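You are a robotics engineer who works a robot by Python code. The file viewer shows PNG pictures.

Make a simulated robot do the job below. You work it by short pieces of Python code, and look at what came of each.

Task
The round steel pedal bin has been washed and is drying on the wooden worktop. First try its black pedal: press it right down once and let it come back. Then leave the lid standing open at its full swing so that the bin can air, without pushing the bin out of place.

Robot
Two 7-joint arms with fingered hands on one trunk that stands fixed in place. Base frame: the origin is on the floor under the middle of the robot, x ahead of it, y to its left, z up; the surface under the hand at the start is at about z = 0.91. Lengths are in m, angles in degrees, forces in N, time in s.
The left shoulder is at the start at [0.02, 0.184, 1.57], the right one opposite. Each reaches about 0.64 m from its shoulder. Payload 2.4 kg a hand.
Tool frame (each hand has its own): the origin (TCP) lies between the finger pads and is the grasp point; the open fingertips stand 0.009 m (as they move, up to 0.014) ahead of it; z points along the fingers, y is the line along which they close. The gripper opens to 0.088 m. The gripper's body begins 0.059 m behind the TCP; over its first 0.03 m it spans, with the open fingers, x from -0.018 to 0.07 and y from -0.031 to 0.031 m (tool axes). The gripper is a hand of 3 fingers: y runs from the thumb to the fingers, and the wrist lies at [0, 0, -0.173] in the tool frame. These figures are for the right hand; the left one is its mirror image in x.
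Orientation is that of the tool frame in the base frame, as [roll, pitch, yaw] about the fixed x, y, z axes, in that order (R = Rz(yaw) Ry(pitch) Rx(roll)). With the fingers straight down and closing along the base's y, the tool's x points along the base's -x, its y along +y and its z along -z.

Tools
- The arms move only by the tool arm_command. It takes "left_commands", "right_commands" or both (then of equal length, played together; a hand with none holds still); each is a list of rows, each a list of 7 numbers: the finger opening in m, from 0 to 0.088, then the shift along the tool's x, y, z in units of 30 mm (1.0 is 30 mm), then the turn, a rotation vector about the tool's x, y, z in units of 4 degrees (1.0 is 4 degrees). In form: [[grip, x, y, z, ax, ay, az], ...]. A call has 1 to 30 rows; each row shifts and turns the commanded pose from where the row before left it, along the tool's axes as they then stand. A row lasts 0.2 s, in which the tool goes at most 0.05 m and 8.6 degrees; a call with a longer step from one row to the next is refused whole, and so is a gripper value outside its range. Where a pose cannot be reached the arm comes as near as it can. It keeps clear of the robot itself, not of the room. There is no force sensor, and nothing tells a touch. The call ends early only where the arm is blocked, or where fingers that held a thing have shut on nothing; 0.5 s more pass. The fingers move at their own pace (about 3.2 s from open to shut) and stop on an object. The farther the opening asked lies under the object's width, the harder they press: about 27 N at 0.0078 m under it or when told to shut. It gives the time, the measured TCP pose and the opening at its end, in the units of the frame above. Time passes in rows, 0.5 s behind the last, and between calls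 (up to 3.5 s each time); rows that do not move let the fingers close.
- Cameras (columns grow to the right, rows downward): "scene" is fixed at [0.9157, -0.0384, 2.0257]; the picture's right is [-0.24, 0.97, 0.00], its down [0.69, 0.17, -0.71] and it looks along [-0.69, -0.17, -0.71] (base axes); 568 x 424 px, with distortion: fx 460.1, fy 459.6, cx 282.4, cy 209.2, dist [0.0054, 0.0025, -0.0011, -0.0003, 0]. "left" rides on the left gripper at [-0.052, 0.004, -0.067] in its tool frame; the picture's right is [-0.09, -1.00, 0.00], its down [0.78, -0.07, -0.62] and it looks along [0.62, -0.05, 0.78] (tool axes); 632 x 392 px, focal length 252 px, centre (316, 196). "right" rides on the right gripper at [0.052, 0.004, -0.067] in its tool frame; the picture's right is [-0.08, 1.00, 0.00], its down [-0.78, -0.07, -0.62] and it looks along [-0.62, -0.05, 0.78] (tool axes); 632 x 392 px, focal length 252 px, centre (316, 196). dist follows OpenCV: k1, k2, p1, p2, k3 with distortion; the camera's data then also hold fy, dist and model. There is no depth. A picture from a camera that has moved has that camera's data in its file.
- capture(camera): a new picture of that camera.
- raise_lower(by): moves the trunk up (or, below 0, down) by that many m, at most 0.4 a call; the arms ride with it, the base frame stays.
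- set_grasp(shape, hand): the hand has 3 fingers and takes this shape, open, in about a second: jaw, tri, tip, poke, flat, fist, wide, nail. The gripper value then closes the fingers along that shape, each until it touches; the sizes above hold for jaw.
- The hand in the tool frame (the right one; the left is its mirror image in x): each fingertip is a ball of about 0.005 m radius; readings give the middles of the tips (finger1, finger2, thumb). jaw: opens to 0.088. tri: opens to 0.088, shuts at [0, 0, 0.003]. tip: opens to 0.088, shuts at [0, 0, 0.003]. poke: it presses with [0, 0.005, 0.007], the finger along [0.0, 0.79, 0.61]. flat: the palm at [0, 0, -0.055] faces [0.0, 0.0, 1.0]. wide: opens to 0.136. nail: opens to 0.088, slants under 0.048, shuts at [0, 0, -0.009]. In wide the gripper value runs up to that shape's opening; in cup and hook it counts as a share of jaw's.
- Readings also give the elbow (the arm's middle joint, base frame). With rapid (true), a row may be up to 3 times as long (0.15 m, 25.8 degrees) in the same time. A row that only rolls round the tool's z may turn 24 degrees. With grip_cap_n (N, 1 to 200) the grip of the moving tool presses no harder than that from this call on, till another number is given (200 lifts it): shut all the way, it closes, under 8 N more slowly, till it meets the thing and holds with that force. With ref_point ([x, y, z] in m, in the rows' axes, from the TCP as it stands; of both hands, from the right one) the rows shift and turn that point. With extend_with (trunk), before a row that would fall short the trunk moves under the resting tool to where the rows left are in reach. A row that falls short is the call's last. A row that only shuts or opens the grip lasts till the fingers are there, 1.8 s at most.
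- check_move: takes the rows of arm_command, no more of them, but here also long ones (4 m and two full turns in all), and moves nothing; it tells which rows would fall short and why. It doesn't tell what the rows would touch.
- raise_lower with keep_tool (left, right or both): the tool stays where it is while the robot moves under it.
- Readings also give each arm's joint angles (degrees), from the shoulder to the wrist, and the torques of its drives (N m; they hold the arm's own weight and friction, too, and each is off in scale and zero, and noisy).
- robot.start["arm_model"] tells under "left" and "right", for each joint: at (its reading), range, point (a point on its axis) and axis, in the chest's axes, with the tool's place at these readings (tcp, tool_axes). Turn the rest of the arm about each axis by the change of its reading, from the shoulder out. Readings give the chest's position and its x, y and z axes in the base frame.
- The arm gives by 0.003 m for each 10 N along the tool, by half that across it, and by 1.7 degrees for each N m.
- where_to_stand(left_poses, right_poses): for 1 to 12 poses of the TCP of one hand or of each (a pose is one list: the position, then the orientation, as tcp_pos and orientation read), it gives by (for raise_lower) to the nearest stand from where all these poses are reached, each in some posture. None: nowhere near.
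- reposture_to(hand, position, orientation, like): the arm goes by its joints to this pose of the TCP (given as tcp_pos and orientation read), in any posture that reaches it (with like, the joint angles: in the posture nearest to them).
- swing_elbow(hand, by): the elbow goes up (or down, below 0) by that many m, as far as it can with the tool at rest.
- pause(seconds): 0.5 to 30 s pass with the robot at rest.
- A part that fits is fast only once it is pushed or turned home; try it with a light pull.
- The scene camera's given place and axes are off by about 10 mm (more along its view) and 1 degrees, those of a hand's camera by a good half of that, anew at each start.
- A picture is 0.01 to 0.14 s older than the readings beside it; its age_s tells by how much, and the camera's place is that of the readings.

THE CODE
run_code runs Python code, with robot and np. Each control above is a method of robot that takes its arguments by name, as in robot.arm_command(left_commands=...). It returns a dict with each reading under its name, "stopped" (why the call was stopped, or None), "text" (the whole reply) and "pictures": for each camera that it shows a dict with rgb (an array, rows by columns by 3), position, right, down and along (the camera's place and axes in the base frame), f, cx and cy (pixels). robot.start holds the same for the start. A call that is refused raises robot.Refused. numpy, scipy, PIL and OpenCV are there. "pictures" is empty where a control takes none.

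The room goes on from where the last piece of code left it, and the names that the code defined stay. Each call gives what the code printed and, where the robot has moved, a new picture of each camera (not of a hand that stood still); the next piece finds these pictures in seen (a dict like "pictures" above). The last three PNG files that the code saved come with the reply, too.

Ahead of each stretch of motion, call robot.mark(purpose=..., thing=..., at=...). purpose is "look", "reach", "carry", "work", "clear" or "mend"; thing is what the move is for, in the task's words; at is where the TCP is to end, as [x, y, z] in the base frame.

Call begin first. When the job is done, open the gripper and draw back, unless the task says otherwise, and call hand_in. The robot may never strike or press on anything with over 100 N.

Request:
begin()

```text
The code runs in /workdir/runs/start0.
t: 0.0
left_tcp_pos: [0.3245, 0.0169, 1.6007]
left_orientation: [180.0, -0.1, 180.0]
left_finger_gap: 0.0878
left_shape: jaw
left_fingertips: [[-0.0072, 0.0493, 0.0033], [0.0082, 0.0494, 0.0029], [0.0002, -0.0503, 0.0026]]
left_joint angles: [154.9, -7.6, 33.4, 71.7, -7.7, -83.3, 124.3]
left_joint torques: [3.71, 1.47, 0.25, -2.6, -0.03, -0.02, 0.03]
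left_elbow: [0.1385, 0.1371, 1.7754]
right_tcp_pos: [0.279, -0.2675, 1.7081]
right_orientation: [-180.0, 0.0, 179.9]
right_finger_gap: 0.0877
right_shape: jaw
right_fingertips: [[0.0072, 0.0491, 0.0042], [-0.008, 0.0485, 0.0038], [0.0002, -0.0501, 0.0025]]
right_joint angles: [169.3, -3.1, -27.5, 67.4, 7.9, -104.3, -114.7]
right_joint torques: [3.62, -0.64, -0.52, -2.25, 0.06, -0.03, -0.01]
right_elbow: [0.0839, -0.1824, 1.8008]
trunk travel left (down, up): [-0.784, 0.046]
chest position: [0.0001, -0.0009, 1.57]
chest axes: [[1.0, 0.0004, -0.0002], [-0.0004, 1.0, 0.0001], [0.0002, -0.0001, 1.0]]
at 0 s; pictures: scene, right, left
```

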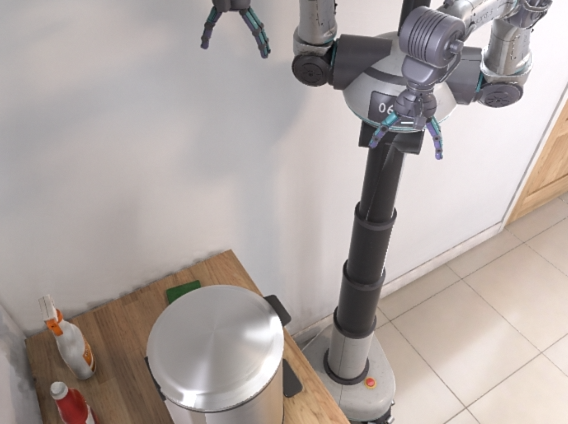

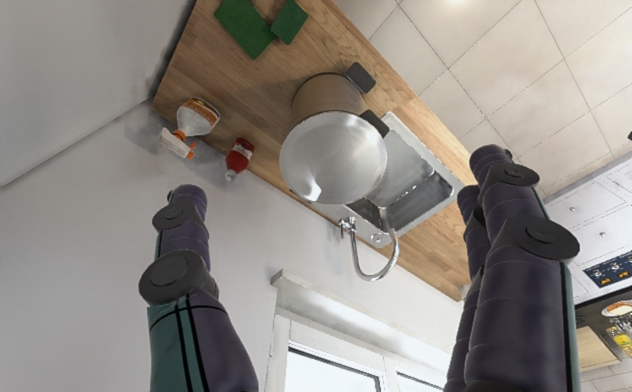

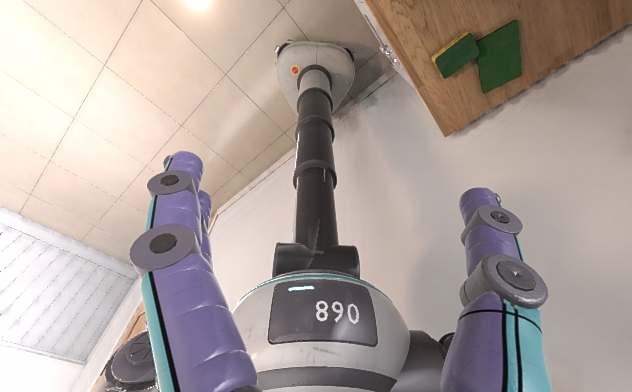

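```python
from PIL import Image
import cv2
print(robot.start.keys())
P0=robot.start['pictures']
for k,p in P0.items():
    print(k,{a:(b if a!='rgb' else b.shape) for a,b in p.items()})
print(robot.start['arm_model'])
def crop(p,box,s,name):
    im=Image.fromarray(p['rgb']).crop(box)
    im=im.resize((im.width*s,im.height*s),Image.BICUBIC); im.save(name)
crop(P0['scene'],(120,240,340,424),5,'a.png')
crop(P0['right'],(250,40,450,240),5,'b.png')
```

```text
dict_keys(['stopped', 'text', 't', 'left_tcp_pos', 'left_orientation', 'left_finger_gap', 'left_shape', 'left_fingertips', 'left_joint angles', 'left_joint torques', 'left_elbow', 'right_tcp_pos', 'right_orientation', 'right_finger_gap', 'right_shape', 'right_fingertips', 'right_joint angles', 'right_joint torques', 'right_elbow', 'trunk travel left (down, up)', 'chest position', 'chest axes', 'pictures', 'arm_model'])
scene {'position': array([ 0.9157, -0.0384,  2.0257]), 'right': array([-0.2374,  0.9714,  0.    ]), 'down': array([ 0.6872,  0.1679, -0.7068]), 'along': array([-0.6866, -0.1678, -0.7074]), 'f': 460.1, 'cx': 282.4, 'cy': 209.2, 'fy': 459.6, 'dist': array([ 0.0054,  0.0025, -0.0011, -0.0003,  0.    ]), 'model': 'radial', 'age_s': 0.04, 'rgb': (424, 568, 3)}
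right {'position': array([ 0.224 , -0.2616,  1.7752]), 'right': array([8.470e-02, 9.964e-01, 2.000e-04]), 'down': array([ 0.7812, -0.0665,  0.6208]), 'along': array([ 0.6186, -0.0525, -0.784 ]), 'f': 252.2, 'cx': 316.0, 'cy': 196.0, 'age_s': 0.049, 'rgb': (392, 632, 3)}
left {'position': array([0.3768, 0.021 , 1.6678]), 'right': array([ 8.610e-02, -9.963e-01, -5.000e-04]), 'down': array([-0.7801, -0.0677,  0.622 ]), 'along': array([-0.6197, -0.0531, -0.7831]), 'f': 252.2, 'cx': 316.0, 'cy': 196.0, 'age_s': 0.04, 'rgb': (392, 632, 3)}
{'left': {'at': [154.95, -7.59, 33.39, 71.67, -7.7, -83.35, 124.3], 'range': [[-66.0, 170.0], [-23.0, 147.0], [-147.0, 147.0], [2.0, 144.0], [-164.0, 164.0], [-115.0, 115.0], [-172.0, 172.0]], 'point': [[0.0197, 0.1233, 0.0002], [0.0197, 0.1844, 0.0002], [0.0498, 0.1749, 0.0647], [0.1391, 0.1385, 0.2041], [0.2015, 0.1002, 0.2217], [0.3247, 0.0162, 0.2043], [0.3248, 0.0162, 0.1493]], 'axis': [[0.0, -1.0, 0.0001], [-0.906, 0.0, 0.4233], [-0.4196, 0.1321, -0.8981], [0.5454, 0.8276, -0.1331], [-0.8208, 0.5595, 0.1155], [-0.5632, -0.8263, -0.0001], [-0.0003, 0.0001, 1.0]], 'slides': [False, False, False, False, False, False, False], 'tcp': [0.3248, 0.0162, 0.0312], 'tool_axes': [[-1.0, -0.0004, -0.0003], [-0.0004, 1.0, -0.0001], [0.0003, -0.0001, -1.0]]}, 'right': {'at': [169.28, -3.14, -27.48, 67.42, 7.94, -104.29, -114.66], 'range': [[-66.0, 170.0], [-23.0, 147.0], [-147.0, 147.0], [2.0, 144.0], [-164.0, 164.0], [-115.0, 115.0], [-172.0, 172.0]], 'point': [[0.0197, -0.1231, 0.0002], [0.0197, -0.1842, 0.0002], [0.033, -0.1803, 0.0706], [0.087, -0.1832, 0.2313], [0.1449, -0.2058, 0.2739], [0.2771, -0.2665, 0.311], [0.2772, -0.2665, 0.256]], 'axis': [[0.0, -1.0, 0.0001], [0.9826, 0.0, -0.1859], [0.1856, 0.0549, 0.9811], [0.4443, 0.8858, -0.1336],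 [0.8805, -0.4043, 0.2475], [-0.4173, -0.9088, -0.0002], [0.0006, 0.0, -1.0]], 'slides': [False, False, False, False, False, False, False], 'tcp': [0.2772, -0.2665, 0.1379], 'tool_axes': [[-1.0, 0.0001, -0.0006], [0.0001, 1.0, 0.0], [0.0006, 0.0, -1.0]]}}
at 0 s; pictures: a.png, b.png
```

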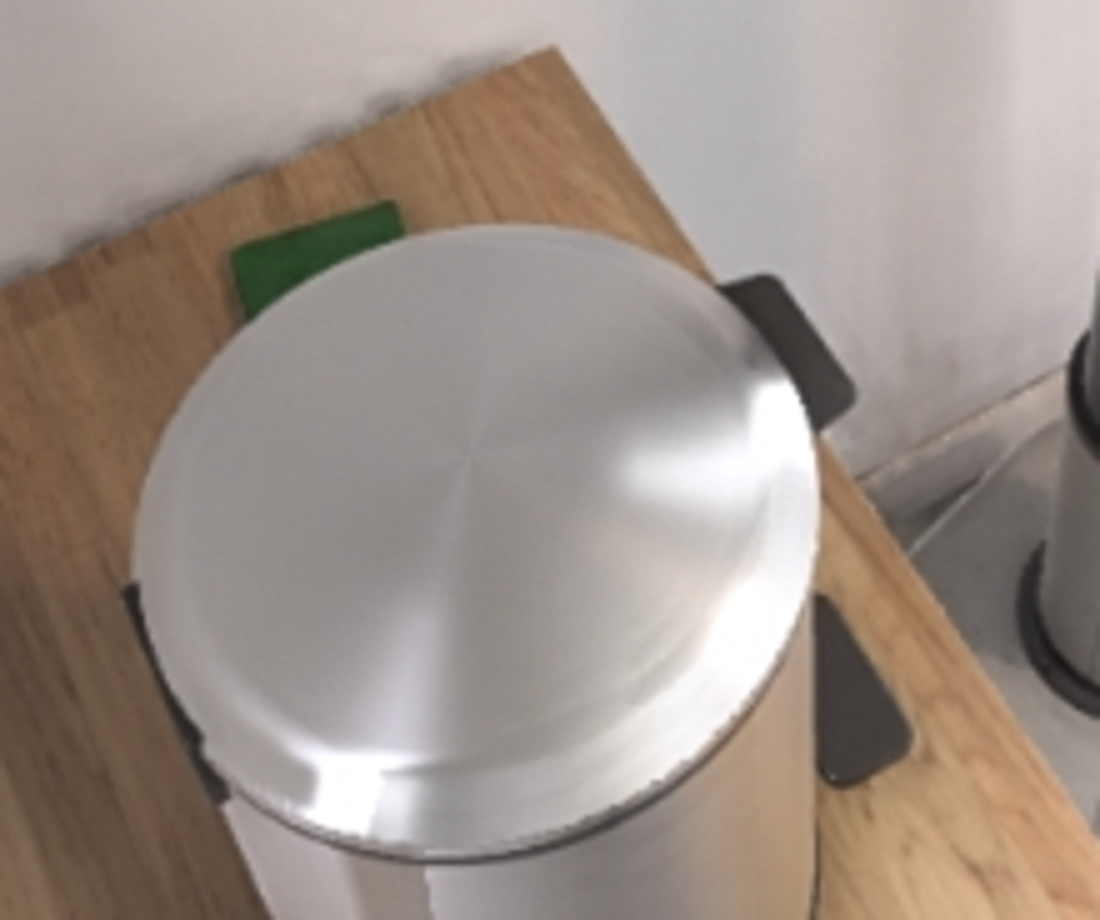

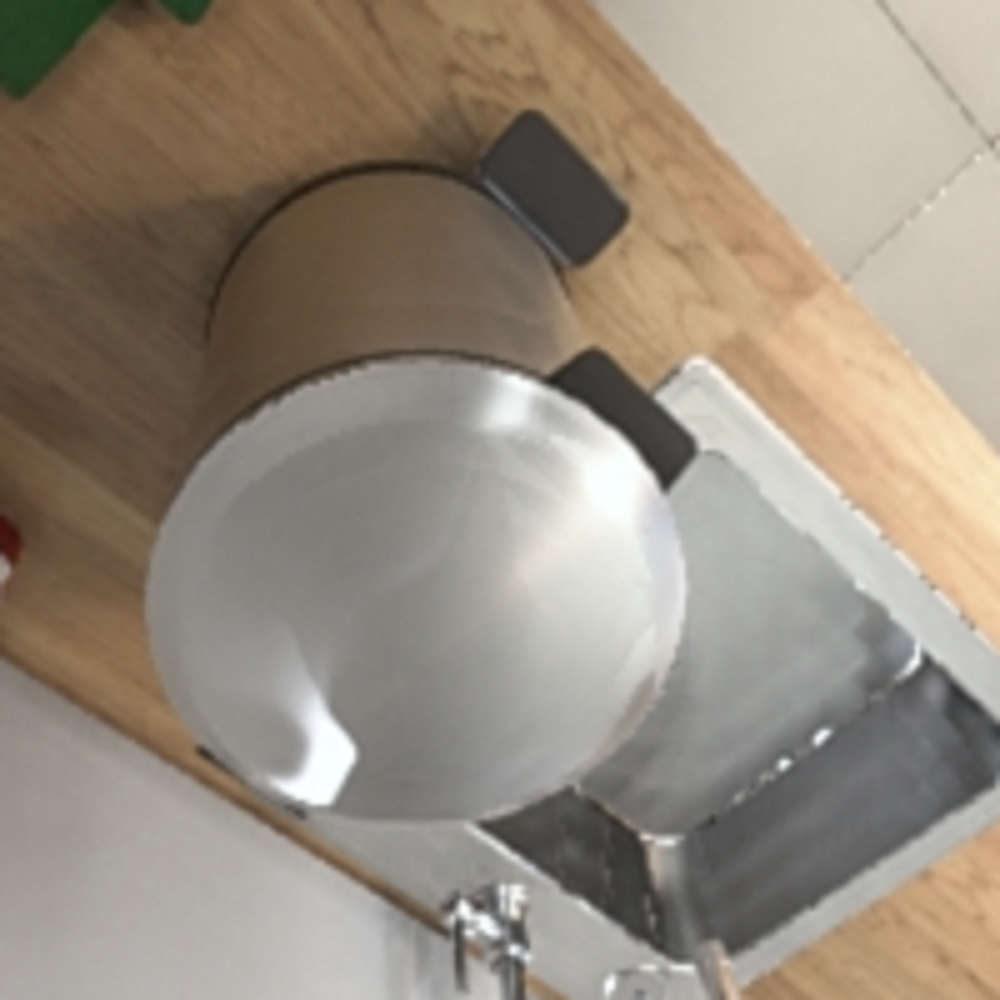

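```python
from scipy.spatial.transform import Rotation as Rot
from scipy.optimize import least_squares
np.set_printoptions(precision=4,suppress=True)
def ray(p,uv):
    u,v=uv
    x=(u-p['cx'])/p['f']; y=(v-p['cy'])/p.get('fy',p['f'])
    if 'dist' in p and p['dist'] is not None:
        K=np.array([[p['f'],0,p['cx']],[0,p.get('fy',p['f']),p['cy']],[0,0,1]])
        x,y=cv2.undistortPoints(np.array([[[u,v]]],float),K,np.array(p['dist'])).ravel()
    d=x*np.array(p['right'])+y*np.array(p['down'])+np.array(p['along'])
    return np.array(p['position']),d/np.linalg.norm(d)
def proj(p,X):
    X=np.atleast_2d(X)-p['position']
    z=X@p['along']; x=X@p['right']/z; y=X@p['down']/z
    if 'dist' in p:
        k1,k2,p1,p2,k3=p['dist']; r2=x*x+y*y
        x,y=x*(1+k1*r2+k2*r2*r2)+2*p1*x*y+p2*(r2+2*x*x), y*(1+k1*r2+k2*r2*r2)+p1*(r2+2*y*y)+2*p2*x*y
    return np.c_[p['cx']+p['f']*x,p['cy']+p.get('fy',p['f'])*y]
def tri(*obs):
    A=np.zeros((3,3));b=np.zeros(3);rs=[ray(p,uv) for p,uv in obs]
    for o,d in rs:
        M=np.eye(3)-np.outer(d,d);A+=M;b+=M@o
    X=np.linalg.solve(A,b)
    return X,[round(float(np.linalg.norm(np.cross(X-o,d))),4) for o,d in rs]
def onz(p,uv,z):
    o,d=ray(p,uv); return o+d*(z-o[2])/d[2]
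S,Rr,L=P0['scene'],P0['right'],P0['left']
a=lambda x,y:(120+x/5-.5,240+y/5-.5)
b=lambda x,y:(250+x/5-.5,40+y/5-.5)
for n,s,r in [('tab1',a(772,272),b(597,347)),('tab2',a(858,400),b(698,445)),('ped1',a(825,595),b(533,108)),('ped2',a(916,745),b(631,212)),('ped3',a(838,788),b(572,268)),('h1',a(124,590),b(197,750)),('h2',a(215,800),b(303,818))]:
    print(n,*tri((S,s),(Rr,r)))
print('corner',tri((S,a(554,46)),(L,(445,136))))
print('cloth',tri((S,a(398,200)),(L,(484,92))), tri((S,a(232,250)),(L,(517,19))))
for uv in [b(590,0),b(845,280),b(1000,440)]: print(onz(Rr,uv,0.91))
for uv in [a(554,46),a(860,485),a(1100,850)]: print(onz(S,uv,0.91))
for uv in [(445,136),(367,0)]: print(onz(L,uv,0.91))
# lid circle
sp=[a(*q) for q in [(500,223),(400,238),(300,280),(245,322),(180,410),(135,540),(150,660),(215,770),(320,840),(440,860),(560,840),(680,770),(770,670),(820,520),(800,400),(720,287),(620,238)]]
rp=[b(*q) for q in [(420,356),(300,388),(200,465),(147,590),(165,690),(240,778),(330,815),(420,822),(520,806),(600,765),(660,690),(688,590),(665,490),(560,388),(500,365)]]
def res(x):
    out=[]
    for p,pts in ((S,sp),(Rr,rp)):
        for uv in pts:
            X=onz(p,uv,x[2]); out.append(np.hypot(*(X[:2]-x[:2]))-x[3])
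    return out
s=least_squares(res,[.5,-.25,1.25,.12]);print(s.x,np.std(s.fun))
```

```text
tab1 [ 0.4116 -0.1744  1.2679] [0.0043, 0.0043]
tab2 [ 0.4581 -0.1292  1.2655] [0.0041, 0.0041]
ped1 [ 0.3829 -0.1601  0.9526] [0.003, 0.003]
ped2 [ 0.4458 -0.0999  0.9515] [0.0036, 0.0036]
ped3 [ 0.4754 -0.133   0.9516] [0.0016, 0.0016]
h1 [ 0.5974 -0.3635  1.2696] [0.0021, 0.0021]
h2 [ 0.6545 -0.3113  1.257 ] [0.0029, 0.0029]
corner (array([ 0.0711, -0.4074,  0.9425]), [0.0027, 0.0027])
cloth (array([ 0.2105, -0.4538,  0.9547]), [0.0023, 0.0023]) (array([ 0.3622, -0.428 ,  1.0703]), [0.0497, 0.0497])
[ 0.3358 -0.1193  0.91  ]
[0.5107 0.0563 0.91  ]
[0.6339 0.1862 0.91  ]
[ 0.0433 -0.4209  0.91  ]
[ 0.297  -0.1644  0.91  ]
[ 0.4581 -0.0098  0.91  ]
[ 0.0594 -0.4238  0.91  ]
[ 0.3792 -0.0998  0.91  ]
[ 0.5344 -0.2524  1.2674  0.125 ] 0.003066889942156682
at 0 s; pictures: none, as the robot has not moved
```

```python
st=robot.start
def RT(r,h): return Rot.from_euler('xyz',r[h+'_orientation'],degrees=True).as_matrix(),np.array(r[h+'_tcp_pos'])
def tips(r,h):
    R,p=RT(r,h); return (R@np.array(r[h+'_fingertips']).T).T+p
from PIL import ImageDraw
def show(p,box,s,name,pts=None,gamma=1.0):
    rgb=(255*(p['rgb']/255.)**gamma).astype(np.uint8)
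    im=Image.fromarray(rgb).crop(box); im=im.resize((im.width*s,im.height*s),Image.BICUBIC)
    if pts is not None:
        d=ImageDraw.Draw(im)
        for u,v in proj(p,np.array(pts)):
            x=(u+.5-box[0])*s;y=(v+.5-box[1])*s; d.ellipse([x-2,y-2,x+2,y+2],fill='red')
    im.save(name)
show(S,(180,0,480,190),4,'a.png',np.r_[tips(st,'left'),tips(st,'right')])
show(Rr,(0,0,632,392),2,'b.png',tips(st,'right'))
show(L,(0,0,632,392),2,'c.png',tips(st,'left'))
```

```text
at 0 s; pictures: a.png, b.png, c.png
```

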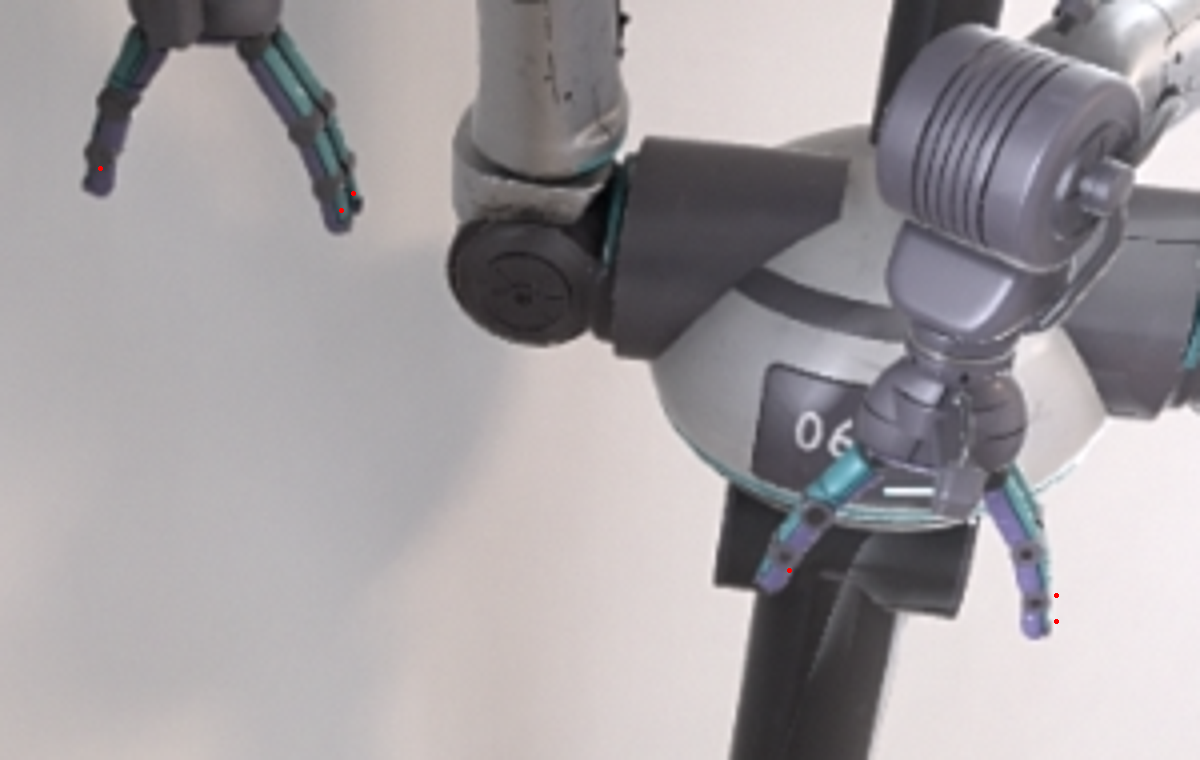

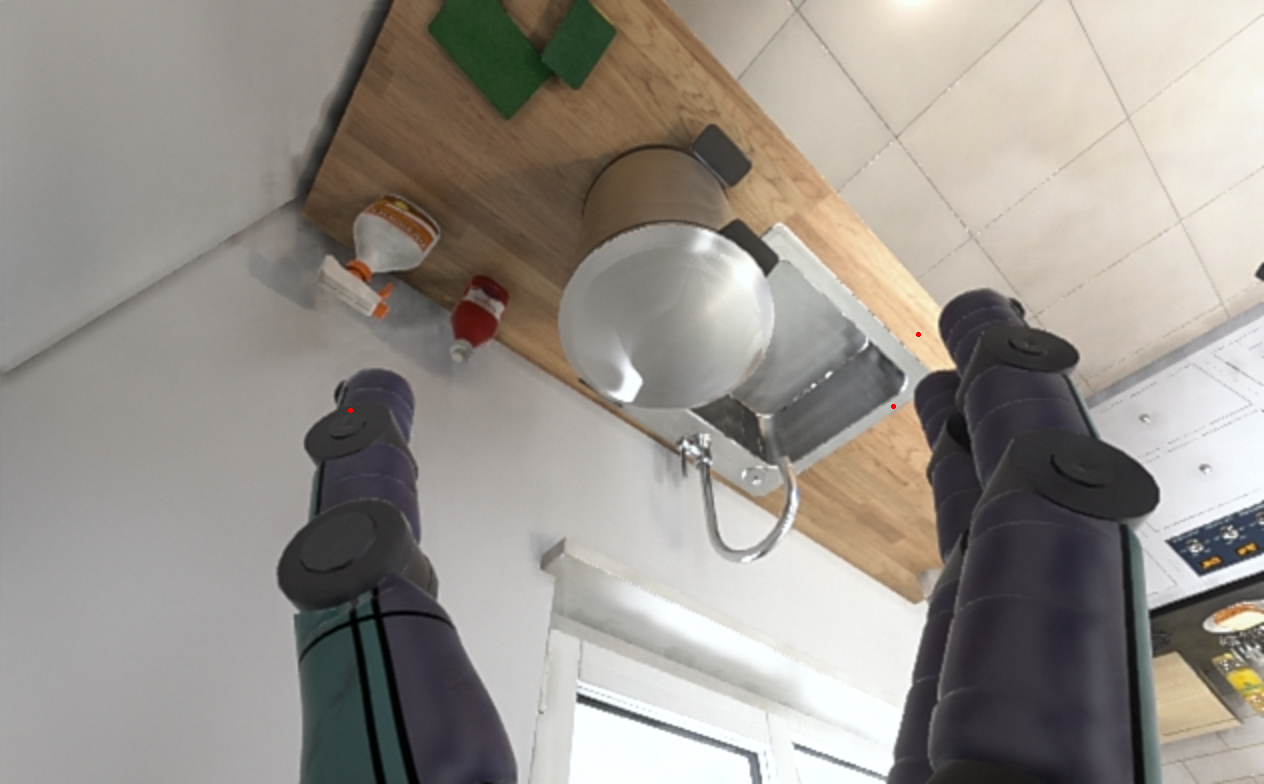

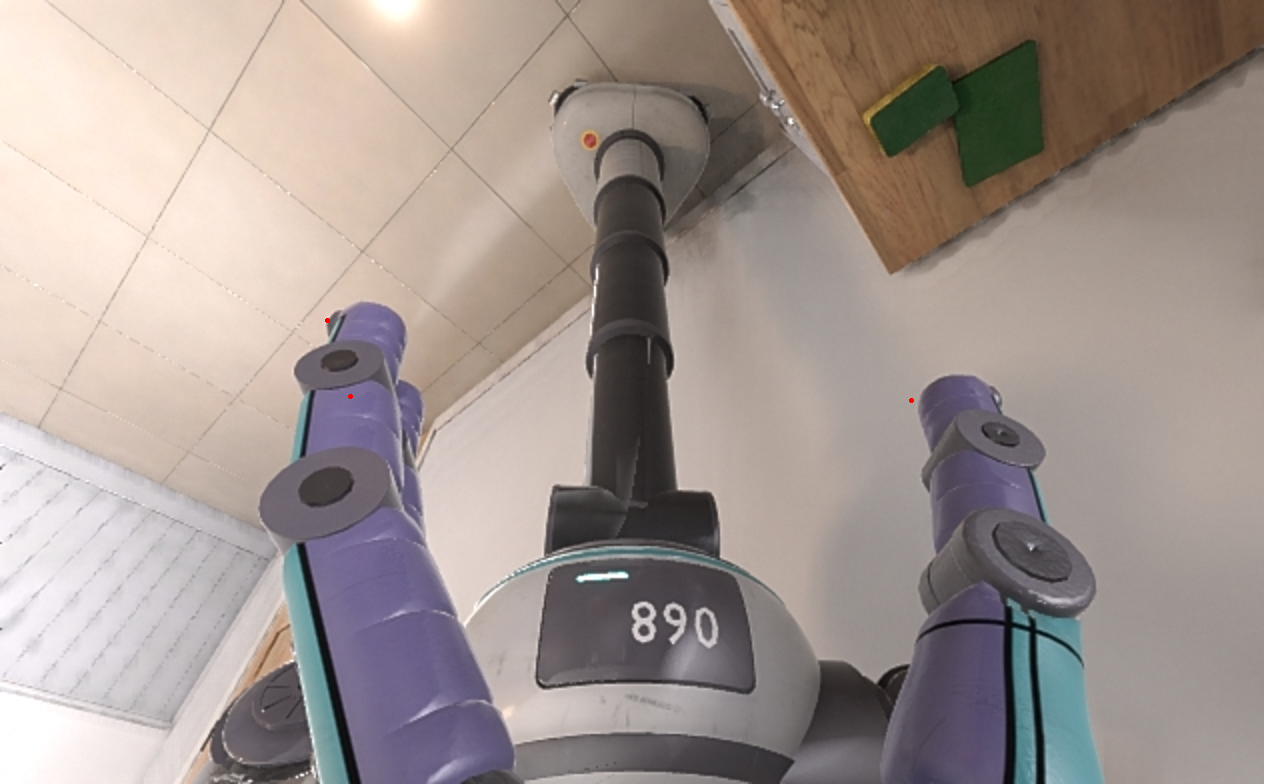

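```python
show(Rr,(130,0,400,150),5,'a.png',gamma=.8)
show(L,(350,0,560,150),6,'b.png',gamma=.8)
show(S,(0,240,360,424),4,'c.png',gamma=.8)
```

```text
at 0 s; pictures: a.png, b.png, c.png
```

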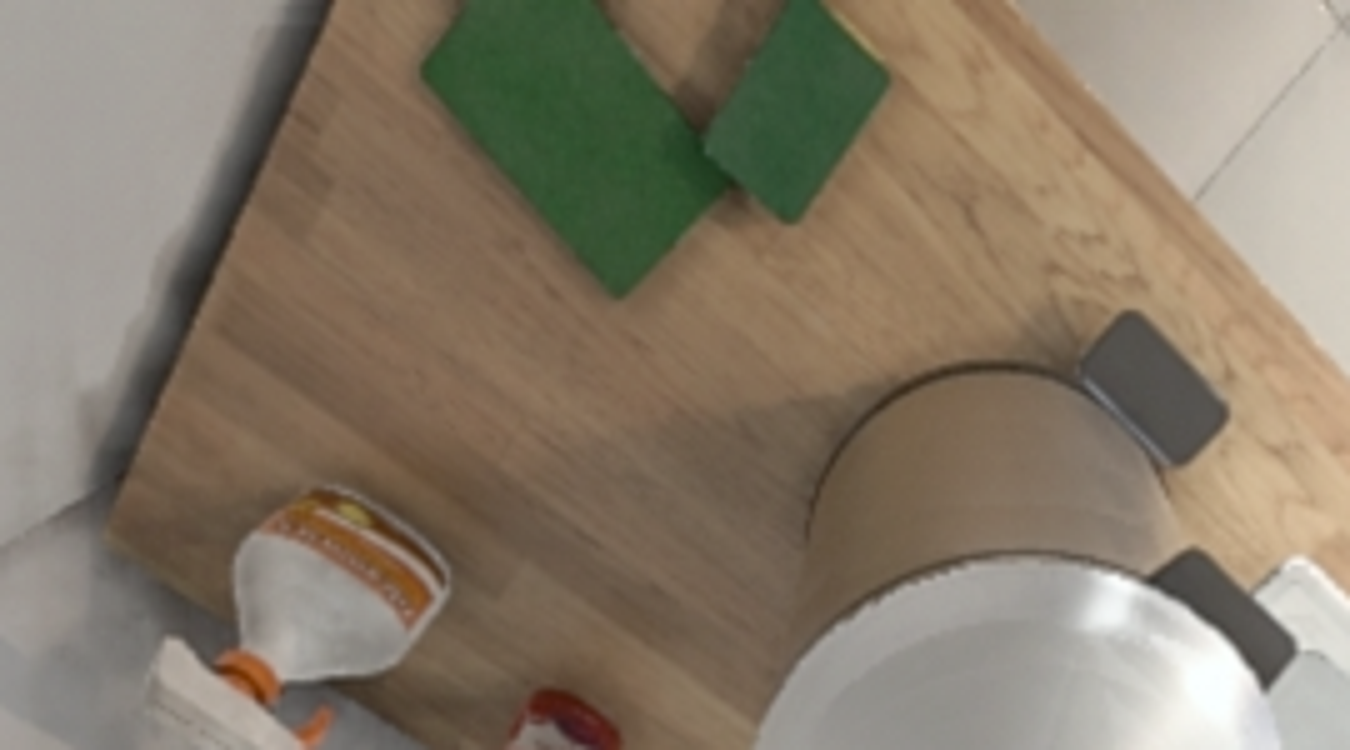

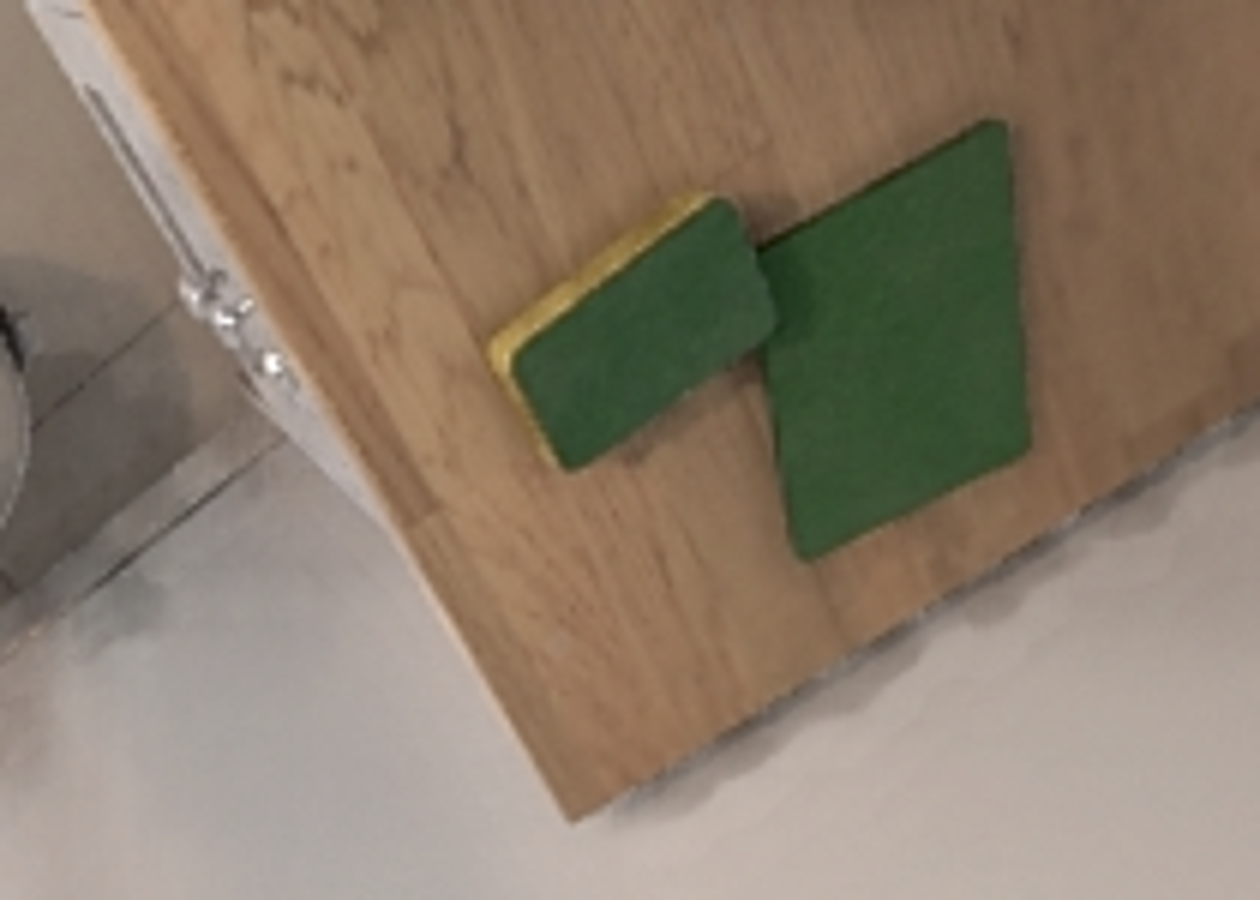

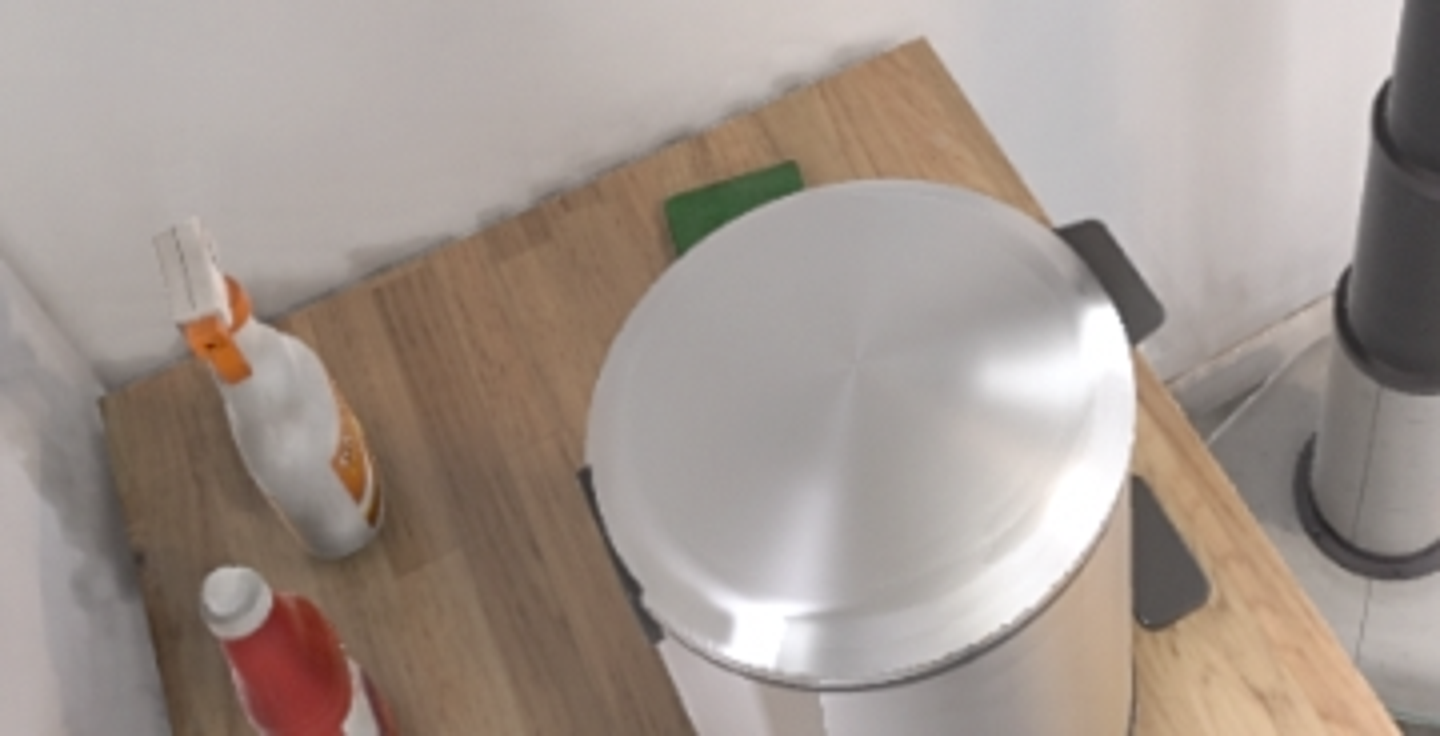

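```python
def Z(x0,y0,s): return lambda x,y:(x0+x/s-.5,y0+y/s-.5)
r5=Z(130,0,5); l6=Z(350,0,6); s4=Z(0,240,4); t4=Z(180,0,4); h2=Z(0,0,2)
def corr(p,e):
    q=dict(p); M=np.c_[p['right'],p['down'],p['along']]
    q['position']=np.array(p['position'])+M@e[:3]
    M2=M@Rot.from_rotvec(e[3:]).as_matrix()
    q['right'],q['down'],q['along']=M2.T
    return q
tl,tr=tips(st,'left'),tips(st,'right')
known=[('right',Rr,tr[0],h2(978,323),3),('right',Rr,tr[1],h2(945,399),3),('right',Rr,tr[2],h2(378,402),3),
('left',L,tl[0],h2(369,337),3),('left',L,tl[1],h2(393,409),3),('left',L,tl[2],h2(953,407),3),
('scene',S,tr[2],t4(98,182),.8),('scene',S,tr[1],t4(338,220),.8),('scene',S,tl[2],t4(770,579),.8),('scene',S,tl[0],t4(1034,626),.8)]
feat={'c0':[('scene',S,s4(923,37)),('left',L,l6(574,824))],
'c1':[('scene',S,s4(101,399)),('right',Rr,r5(105,537))],
'A':[('scene',S,s4(796,160)),('left',L,l6(802,561))],
'B':[('scene',S,s4(665,201)),('left',L,l6(1031,449)),('right',Rr,r5(421,73))],
'C':[('left',L,l6(1005,121)),('right',Rr,r5(620,299))],
's1':[('left',L,l6(512,362)),('right',Rr,r5(889,78))],
's2':[('left',L,l6(725,197)),('right',Rr,r5(792,225))],
's3':[('left',L,l6(777,328)),('right',Rr,r5(704,148))],
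'knot':[('left',L,l6(462,160)),('right',Rr,r5(970,208))],
'tab1':[('scene',S,a(772,274)),('right',Rr,b(597,348))],'tab2':[('scene',S,a(857,400)),('right',Rr,b(697,447))],
'ped1':[('scene',S,a(825,595)),('right',Rr,b(533,110))],'ped2':[('scene',S,a(914,745)),('right',Rr,b(630,213))],'ped3':[('scene',S,a(836,786)),('right',Rr,b(572,267))],
'h1':[('scene',S,a(124,590)),('right',Rr,b(197,750))],
}
names=list(feat); ci={'scene':0,'left':1,'right':2}
def bundle():
    names=list(feat)
    x0=np.r_[np.zeros(18),np.concatenate([tri(*[(o[1],o[2]) for o in feat[n]])[0] for n in names])]
    def res(x):
        E=x[:18].reshape(3,6); X=dict(zip(names,x[18:].reshape(-1,3))); out=[]
        out+=list(E[0]/np.array([.007,.007,.012,.012,.012,.012]))
        for i in (1,2): out+=list(E[i]/np.array([.004,.004,.006,.007,.007,.007]))
        for c,p,Y,uv,sg in known: out+=list((proj(corr(p,E[ci[c]]),Y)[0]-uv)/sg)
        for n in names:
            for o in feat[n]:
                c,p,uv=o[:3]; out+=list((proj(corr(p,E[ci[c]]),X[n])[0]-uv)/(o[3] if len(o)>3 else .6))
        zt=X['c0'][2]
        out+=[(zt-.91)/.006,(X['c1'][2]-zt)/.001,(X['knot'][2]-zt)/.001,(X['A'][2]-X['B'][2])/.001,(X['A'][2]-X['C'][2])/.001,(X['A'][2]-zt-.007)/.003,(X['tab1'][2]-X['tab2'][2])/.001,(X['ped1'][2]-X['ped2'][2])/.001,(X['s1'][2]-X['s2'][2])/.001,(X['s1'][2]-X['s3'][2])/.001]
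        return out
    s=least_squares(res,x0,x_scale=.01,loss='soft_l1')
    return s.x[:18].reshape(3,6),dict(zip(names,s.x[18:].reshape(-1,3))),s
E,X,s=bundle()
print(E,np.std(s.fun),np.abs(s.fun).max())
for n in X: print(n,X[n])
def C(p,c): return corr(p,E[ci[c]])
def res(x):
    out=[]
    for p,pts in ((C(S,'scene'),sp),(C(Rr,'right'),rp)):
        for uv in pts:
            Y=onz(p,uv,x[2]); out.append(np.hypot(*(Y[:2]-x[:2]))-x[3])
    return out
s=least_squares(res,[.5,-.25,1.25,.12]);print('lid',s.x,np.std(s.fun))
pts=np.array([onz(C(Rr,'right'),r5(*q),X['c0'][2]) for q in [(806,520),(835,445),(900,385),(990,361),(1070,374),(1168,490)]])
print(np.hypot(*(pts[:,:2]-s.x[:2]).T))
print('ped4',onz(C(Rr,'right'),b(478,168),X['ped3'][2]))
print([onz(C(Rr,'right'),uv,X['c0'][2]) for uv in [b(590,0),b(845,280),b(1000,440)]])
```

```text
[[ 0.0023 -0.003  -0.0147 -0.0045  0.0013 -0.0013]
 [-0.0064 -0.0025  0.0002 -0.0065 -0.0065  0.0081]
 [-0.0079  0.0013  0.0037 -0.0027  0.0088 -0.0019]] 0.5057794215890867 1.9859841472379867
c0 [ 0.0478 -0.4169  0.9087]
c1 [ 0.4813 -0.8523  0.9086]
A [ 0.1905 -0.4685  0.9155]
B [ 0.2464 -0.5489  0.9154]
C [ 0.3644 -0.4658  0.9155]
s1 [ 0.2669 -0.2907  0.9346]
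s2 [ 0.3317 -0.3541  0.9346]
s3 [ 0.2892 -0.3972  0.9347]
knot [ 0.3344 -0.2518  0.9088]
tab1 [ 0.4153 -0.1741  1.2634]
tab2 [ 0.4623 -0.1286  1.2632]
ped1 [ 0.388  -0.1583  0.9455]
ped2 [ 0.4514 -0.0979  0.9454]
ped3 [ 0.4802 -0.1307  0.9449]
h1 [ 0.6025 -0.3648  1.2669]
lid [ 0.5392 -0.2525  1.2644  0.1262] 0.001611849562879989
[0.1244 0.1231 0.1221 0.1218 0.1248 0.1282]
ped4 [ 0.4178 -0.1916  0.9449]
[array([ 0.3403, -0.122 ,  0.9087]), array([0.5145, 0.0555, 0.9087]), array([0.6376, 0.1871, 0.9087])]
at 0 s; pictures: none, as the robot has not moved
```

```python
from scipy.spatial.transform import Slerp
cen=np.array([.5392,-.2525,0]); ang=np.radians(134); n=np.array([np.cos(ang),np.sin(ang),0]); t=np.array([n[1],-n[0],0]); ez=np.array([0,0,1.])
def ori(yaw,tilt):
    # tilt 0: fingers down, 90: horizontal along yaw; camera on the under/robot side
    return (Rot.from_euler('z',yaw,degrees=True)*Rot.from_euler('y',-tilt,degrees=True)).as_matrix()@np.diag([-1.,1,-1])
def pose(p,R): return [float(v) for v in list(p)+list(Rot.from_matrix(R).as_euler('xyz',degrees=True))]
ped=cen+.157*n
H=cen-.128*n+1.258*ez
def lidpt(th,r,lat=0,w=0):
    th=np.radians(th); return H+r*(np.cos(th)*n+np.sin(th)*ez)+lat*t+w*(-np.sin(th)*n+np.cos(th)*ez)
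print(ped,t)
print(robot.where_to_stand(right_poses=[pose(ped+.92*ez,ori(-25,25)),pose(ped+.99*ez,ori(-25,25))])['text'])
print(robot.where_to_stand(right_poses=[pose(lidpt(0,.263,-.01,-.02),ori(-25,95))])['text'])
for th in (80,88,92,96):
    print(th,robot.where_to_stand(right_poses=[pose(lidpt(th,.26,-.015,-.008),ori(-16,90))])['text'])
```

```text
[ 0.4301 -0.1396  0.    ] [0.7193 0.6947 0.    ]
by: -0.4
by: -0.1
solution.py:74: UserWarning: Gimbal lock detected. Setting third angle to zero since it is not possible to uniquely determine all angles.
80 by: 0.0
88 by: 0.0
92 by: None
96 by: None
at 0 s; pictures: scene
```

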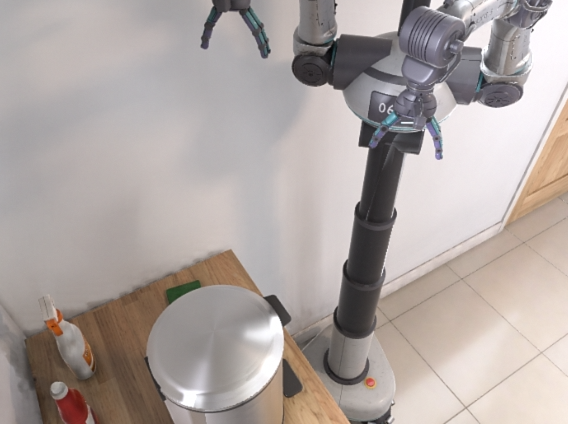

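```python
import warnings; warnings.filterwarnings('ignore')
am=st['arm_model']['right']
def fk(q,cz):
    R=np.eye(3);p=np.zeros(3);pts=[];axs=[]
    for i in range(7):
        ax=np.array(am['axis'][i]);ax=ax/np.linalg.norm(ax);c=np.array(am['point'][i])
        pts.append(R@c+p);axs.append(R@ax)
        Ri=Rot.from_rotvec(ax*np.radians(q[i]-am['at'][i])).as_matrix()
        p=p+R@(c-Ri@c);R=R@Ri
    o=np.array([0,-.0009,cz])
    return R@np.array(am['tcp'])+p+o,R@np.array(am['tool_axes']).T,np.array(pts)+o,np.array(axs)
lo,hi=np.array(am['range']).T
def ik(p,R,cz,q0):
    def f(q):
        a_,B,_,_=fk(q,cz)
        return np.r_[(a_-p)*1000,Rot.from_matrix(B@R.T).as_rotvec()*200,(q-q0)*.02]
    s=least_squares(f,np.clip(q0,lo+1.01,hi-1.01),bounds=(lo+1,hi-1))
    return s.x,np.linalg.norm(s.fun[:3])
q=np.array(am['at']);q[3]=2
_,_,pts,_=fk(q,1.57);print('max',np.linalg.norm(pts[5]-pts[1]))
def bez(ps,s):
    ps=[np.array(p,float) for p in ps]
    while len(ps)>1: ps=[(1-s)*u+s*v for u,v in zip(ps[:-1],ps[1:])]
    return ps[0]
def path(ps,R0,R1,N,ease=True):
    sl=Slerp([0,1],Rot.from_matrix([R0,R1]));out=[]
    for i in range(1,N+1):
        s=i/N
        if ease: s=.35*s+.65*(3*s*s-2*s**3)
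        s=min(s,1);out.append((bez(ps,s),sl(s).as_matrix()))
    return out
def rows(p,R,poses,g):
    out=[]
    for p1,R1 in poses:
        out.append([g]+list(map(float,R.T@(p1-p)/.03))+list(map(float,np.degrees(Rot.from_matrix(R.T@R1).as_rotvec())/4)))
        p,R=p1,R1
    return out
R0,p0=RT(st,'right')
for dz in (-.28,):
    p=p0+dz*ez;q=np.array(am['at'])
    ps=path([p,[.33,-.15,1.33],[.39,-.11,1.10],ped+.985*ez],R0,ori(-25,25),16)+[(ped+.925*ez,ori(-25,25))]
    for p1,R1 in ps:
        q,e=ik(p1,R1,1.57+dz,q);_,_,pts,_=fk(q,1.57+dz)
        print(p1,q.round(0),round(e,1),'elb',pts[3],'wr-d',np.hypot(*(pts[5]-cen)[:2]).round(3),'tcp-d',np.hypot(*(p1-cen)[:2]).round(3))
```

```text
max 0.4609039763472612
[ 0.2835 -0.2574  1.4192] [ 169.   -6.  -28.   71.   10. -101. -114.] 0.0 elb [ 0.088  -0.1737  1.5207] wr-d 0.258 tcp-d 0.256
[ 0.2901 -0.2434  1.4051] [ 169.  -10.  -28.   76.   14.  -97. -113.] 0.0 elb [ 0.0876 -0.1578  1.5195] wr-d 0.255 tcp-d 0.249
[ 0.2986 -0.2269  1.3854] [ 169.  -13.  -28.   82.   18.  -91. -111.] 0.0 elb [ 0.0873 -0.1413  1.517 ] wr-d 0.251 tcp-d 0.242
[ 0.3087 -0.2091  1.36  ] [ 169.  -17.  -25.   88.   21.  -84. -109.] 0.0 elb [ 0.0885 -0.125   1.5129] wr-d 0.249 tcp-d 0.235
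[ 0.3201 -0.1914  1.3291] [ 167.  -21.  -23.   94.   25.  -76. -107.] 0.0 elb [ 0.0927 -0.1088  1.5065] wr-d 0.247 tcp-d 0.227
[ 0.3325 -0.1748  1.2935] [ 166.  -22.  -17.   99.   26.  -66. -102.] 0.0 elb [ 0.0987 -0.1027  1.5021] wr-d 0.246 tcp-d 0.221
[ 0.3455 -0.1603  1.2542] [163. -22. -11. 103.  27. -55. -97.] 0.0 elb [ 0.1111 -0.1004  1.4961] wr-d 0.246 tcp-d 0.215
[ 0.3586 -0.1484  1.2129] [157. -22.  -7. 105.  27. -44. -91.] 0.0 elb [ 0.1301 -0.0985  1.4858] wr-d 0.245 tcp-d 0.208
[ 0.3716 -0.1395  1.1712] [150. -22.  -4. 106.  26. -33. -86.] 0.0 elb [ 0.1532 -0.0973  1.4702] wr-d 0.245 tcp-d 0.202
[ 0.3839 -0.1337  1.131 ] [142. -22.  -3. 104.  23. -24. -80.] 0.0 elb [ 0.177  -0.0966  1.4494] wr-d 0.243 tcp-d 0.196
[ 0.3953 -0.1308  1.0937] [134. -22.  -2. 101.  18. -17. -71.] 0.0 elb [ 0.1983 -0.0965  1.4251] wr-d 0.241 tcp-d 0.188
[ 0.4054 -0.1303  1.0609] [126. -22.  -3.  96.  10. -12. -60.] 0.0 elb [ 0.2151 -0.0968  1.3997] wr-d 0.239 tcp-d 0.181
[ 0.4141 -0.1317  1.0333] [119. -22.  -4.  92.  -2.  -9. -47.] 0.0 elb [ 0.227  -0.0974  1.3755] wr-d 0.235 tcp-d 0.174
[ 0.4212 -0.1343  1.0114] [113. -22.  -6.  88. -13.  -8. -34.] 0.0 elb [ 0.2347 -0.0981  1.3547] wr-d 0.232 tcp-d 0.167
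[ 0.4266 -0.1372  0.9954] [109. -22.  -8.  84. -22.  -7. -23.] 0.0 elb [ 0.2392 -0.0988  1.3383] wr-d 0.229 tcp-d 0.161
[ 0.4301 -0.1396  0.985 ] [106. -22.  -9.  82. -28.  -7. -17.] 0.0 elb [ 0.2415 -0.0993  1.3273] wr-d 0.227 tcp-d 0.157
[ 0.4301 -0.1396  0.925 ] [ 91. -22. -15.  69. -32.  -7. -10.] 0.0 elb [ 0.2445 -0.1017  1.2694] wr-d 0.227 tcp-d 0.157
at 0 s; pictures: none, as the robot has not moved
```

```python
robot.mark(purpose='reach',thing='black pedal',at=[.43,-.14,.98])
r=robot.raise_lower(by=-.3);print(r['text'])
R0,p0=RT(r,'right')
ps=path([p0,[.33,-.16,1.31],[.39,-.11,1.10],ped+.985*ez],R0,ori(-25,25),16)
print(robot.check_move(right_commands=rows(p0,R0,ps,0.0))['text'])
```

```text
t: 4.2
left_tcp_pos: [0.3255, 0.0156, 1.3017]
left_orientation: [180.0, -0.1, 180.0]
left_finger_gap: 0.0878
left_shape: jaw
left_fingertips: [[-0.0072, 0.0493, 0.0033], [0.0082, 0.0494, 0.0029], [0.0002, -0.0503, 0.0026]]
left_joint angles: [154.8, -7.6, 33.6, 71.3, -7.9, -83.6, 124.4]
left_joint torques: [3.29, 1.26, 0.17, -2.29, -0.03, 0.04, 0.04]
left_elbow: [0.1406, 0.1393, 1.4709]
right_tcp_pos: [0.2769, -0.2681, 1.4086]
right_orientation: [-180.0, 0.0, 179.9]
right_finger_gap: 0.0877
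right_shape: jaw
right_fingertips: [[0.0072, 0.0491, 0.0042], [-0.008, 0.0485, 0.0038], [0.0002, -0.0501, 0.0025]]
right_joint angles: [169.3, -3.2, -27.7, 67.4, 8.0, -104.4, -114.8]
right_joint torques: [4.06, -1.22, -0.32, -2.13, 0.06, 0.03, -0.03]
right_elbow: [0.0861, -0.1847, 1.5048]
trunk travel left (down, up): [-0.484, 0.346]
chest position: [0.001, 0.0002, 1.2704]
chest axes: [[1.0, 0.0, -0.0001], [0.0, 1.0, 0.0], [0.0001, 0.0, 1.0]]
every row is in reach
right fingertips at the last pose, as now bent (base frame): [[0.446, -0.091, 0.978], [0.46, -0.097, 0.984], [0.411, -0.184, 0.982]]
at 4 s; pictures: scene, right, left
```

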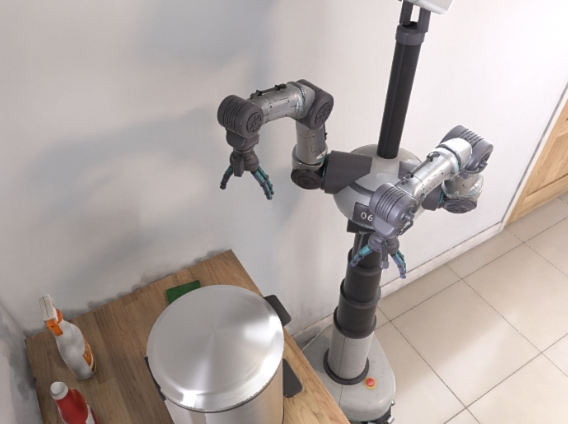

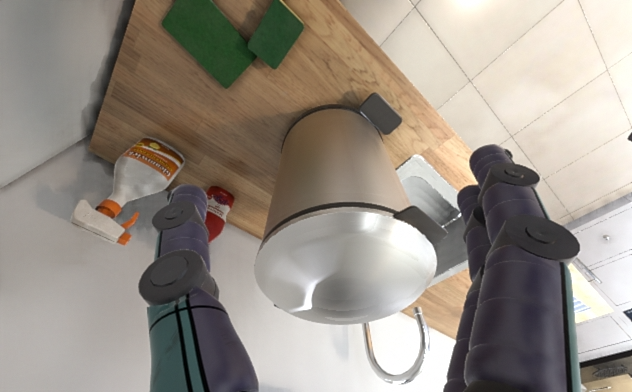

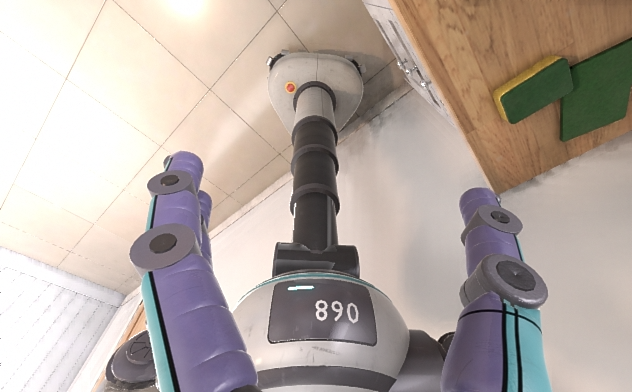

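```python
P1=dict(seen); r1=r
show(C(P1['right'],'right'),(330,80,470,260),6,'a.png',[X[k] for k in X],gamma=.7)
show(C(P1['scene'],'scene'),(200,140,440,300),5,'b.png',np.r_[tips(r,'left'),tips(r,'right')])
show(C(P1['right'],'right'),(70,0,470,340),3,'c.png',[X[k] for k in X]+[cen+1.2644*ez+.1262*np.array([np.cos(u),np.sin(u),0]) for u in np.arange(0,6.28,.2)])
```

```text
at 4 s; pictures: a.png, b.png, c.png
```

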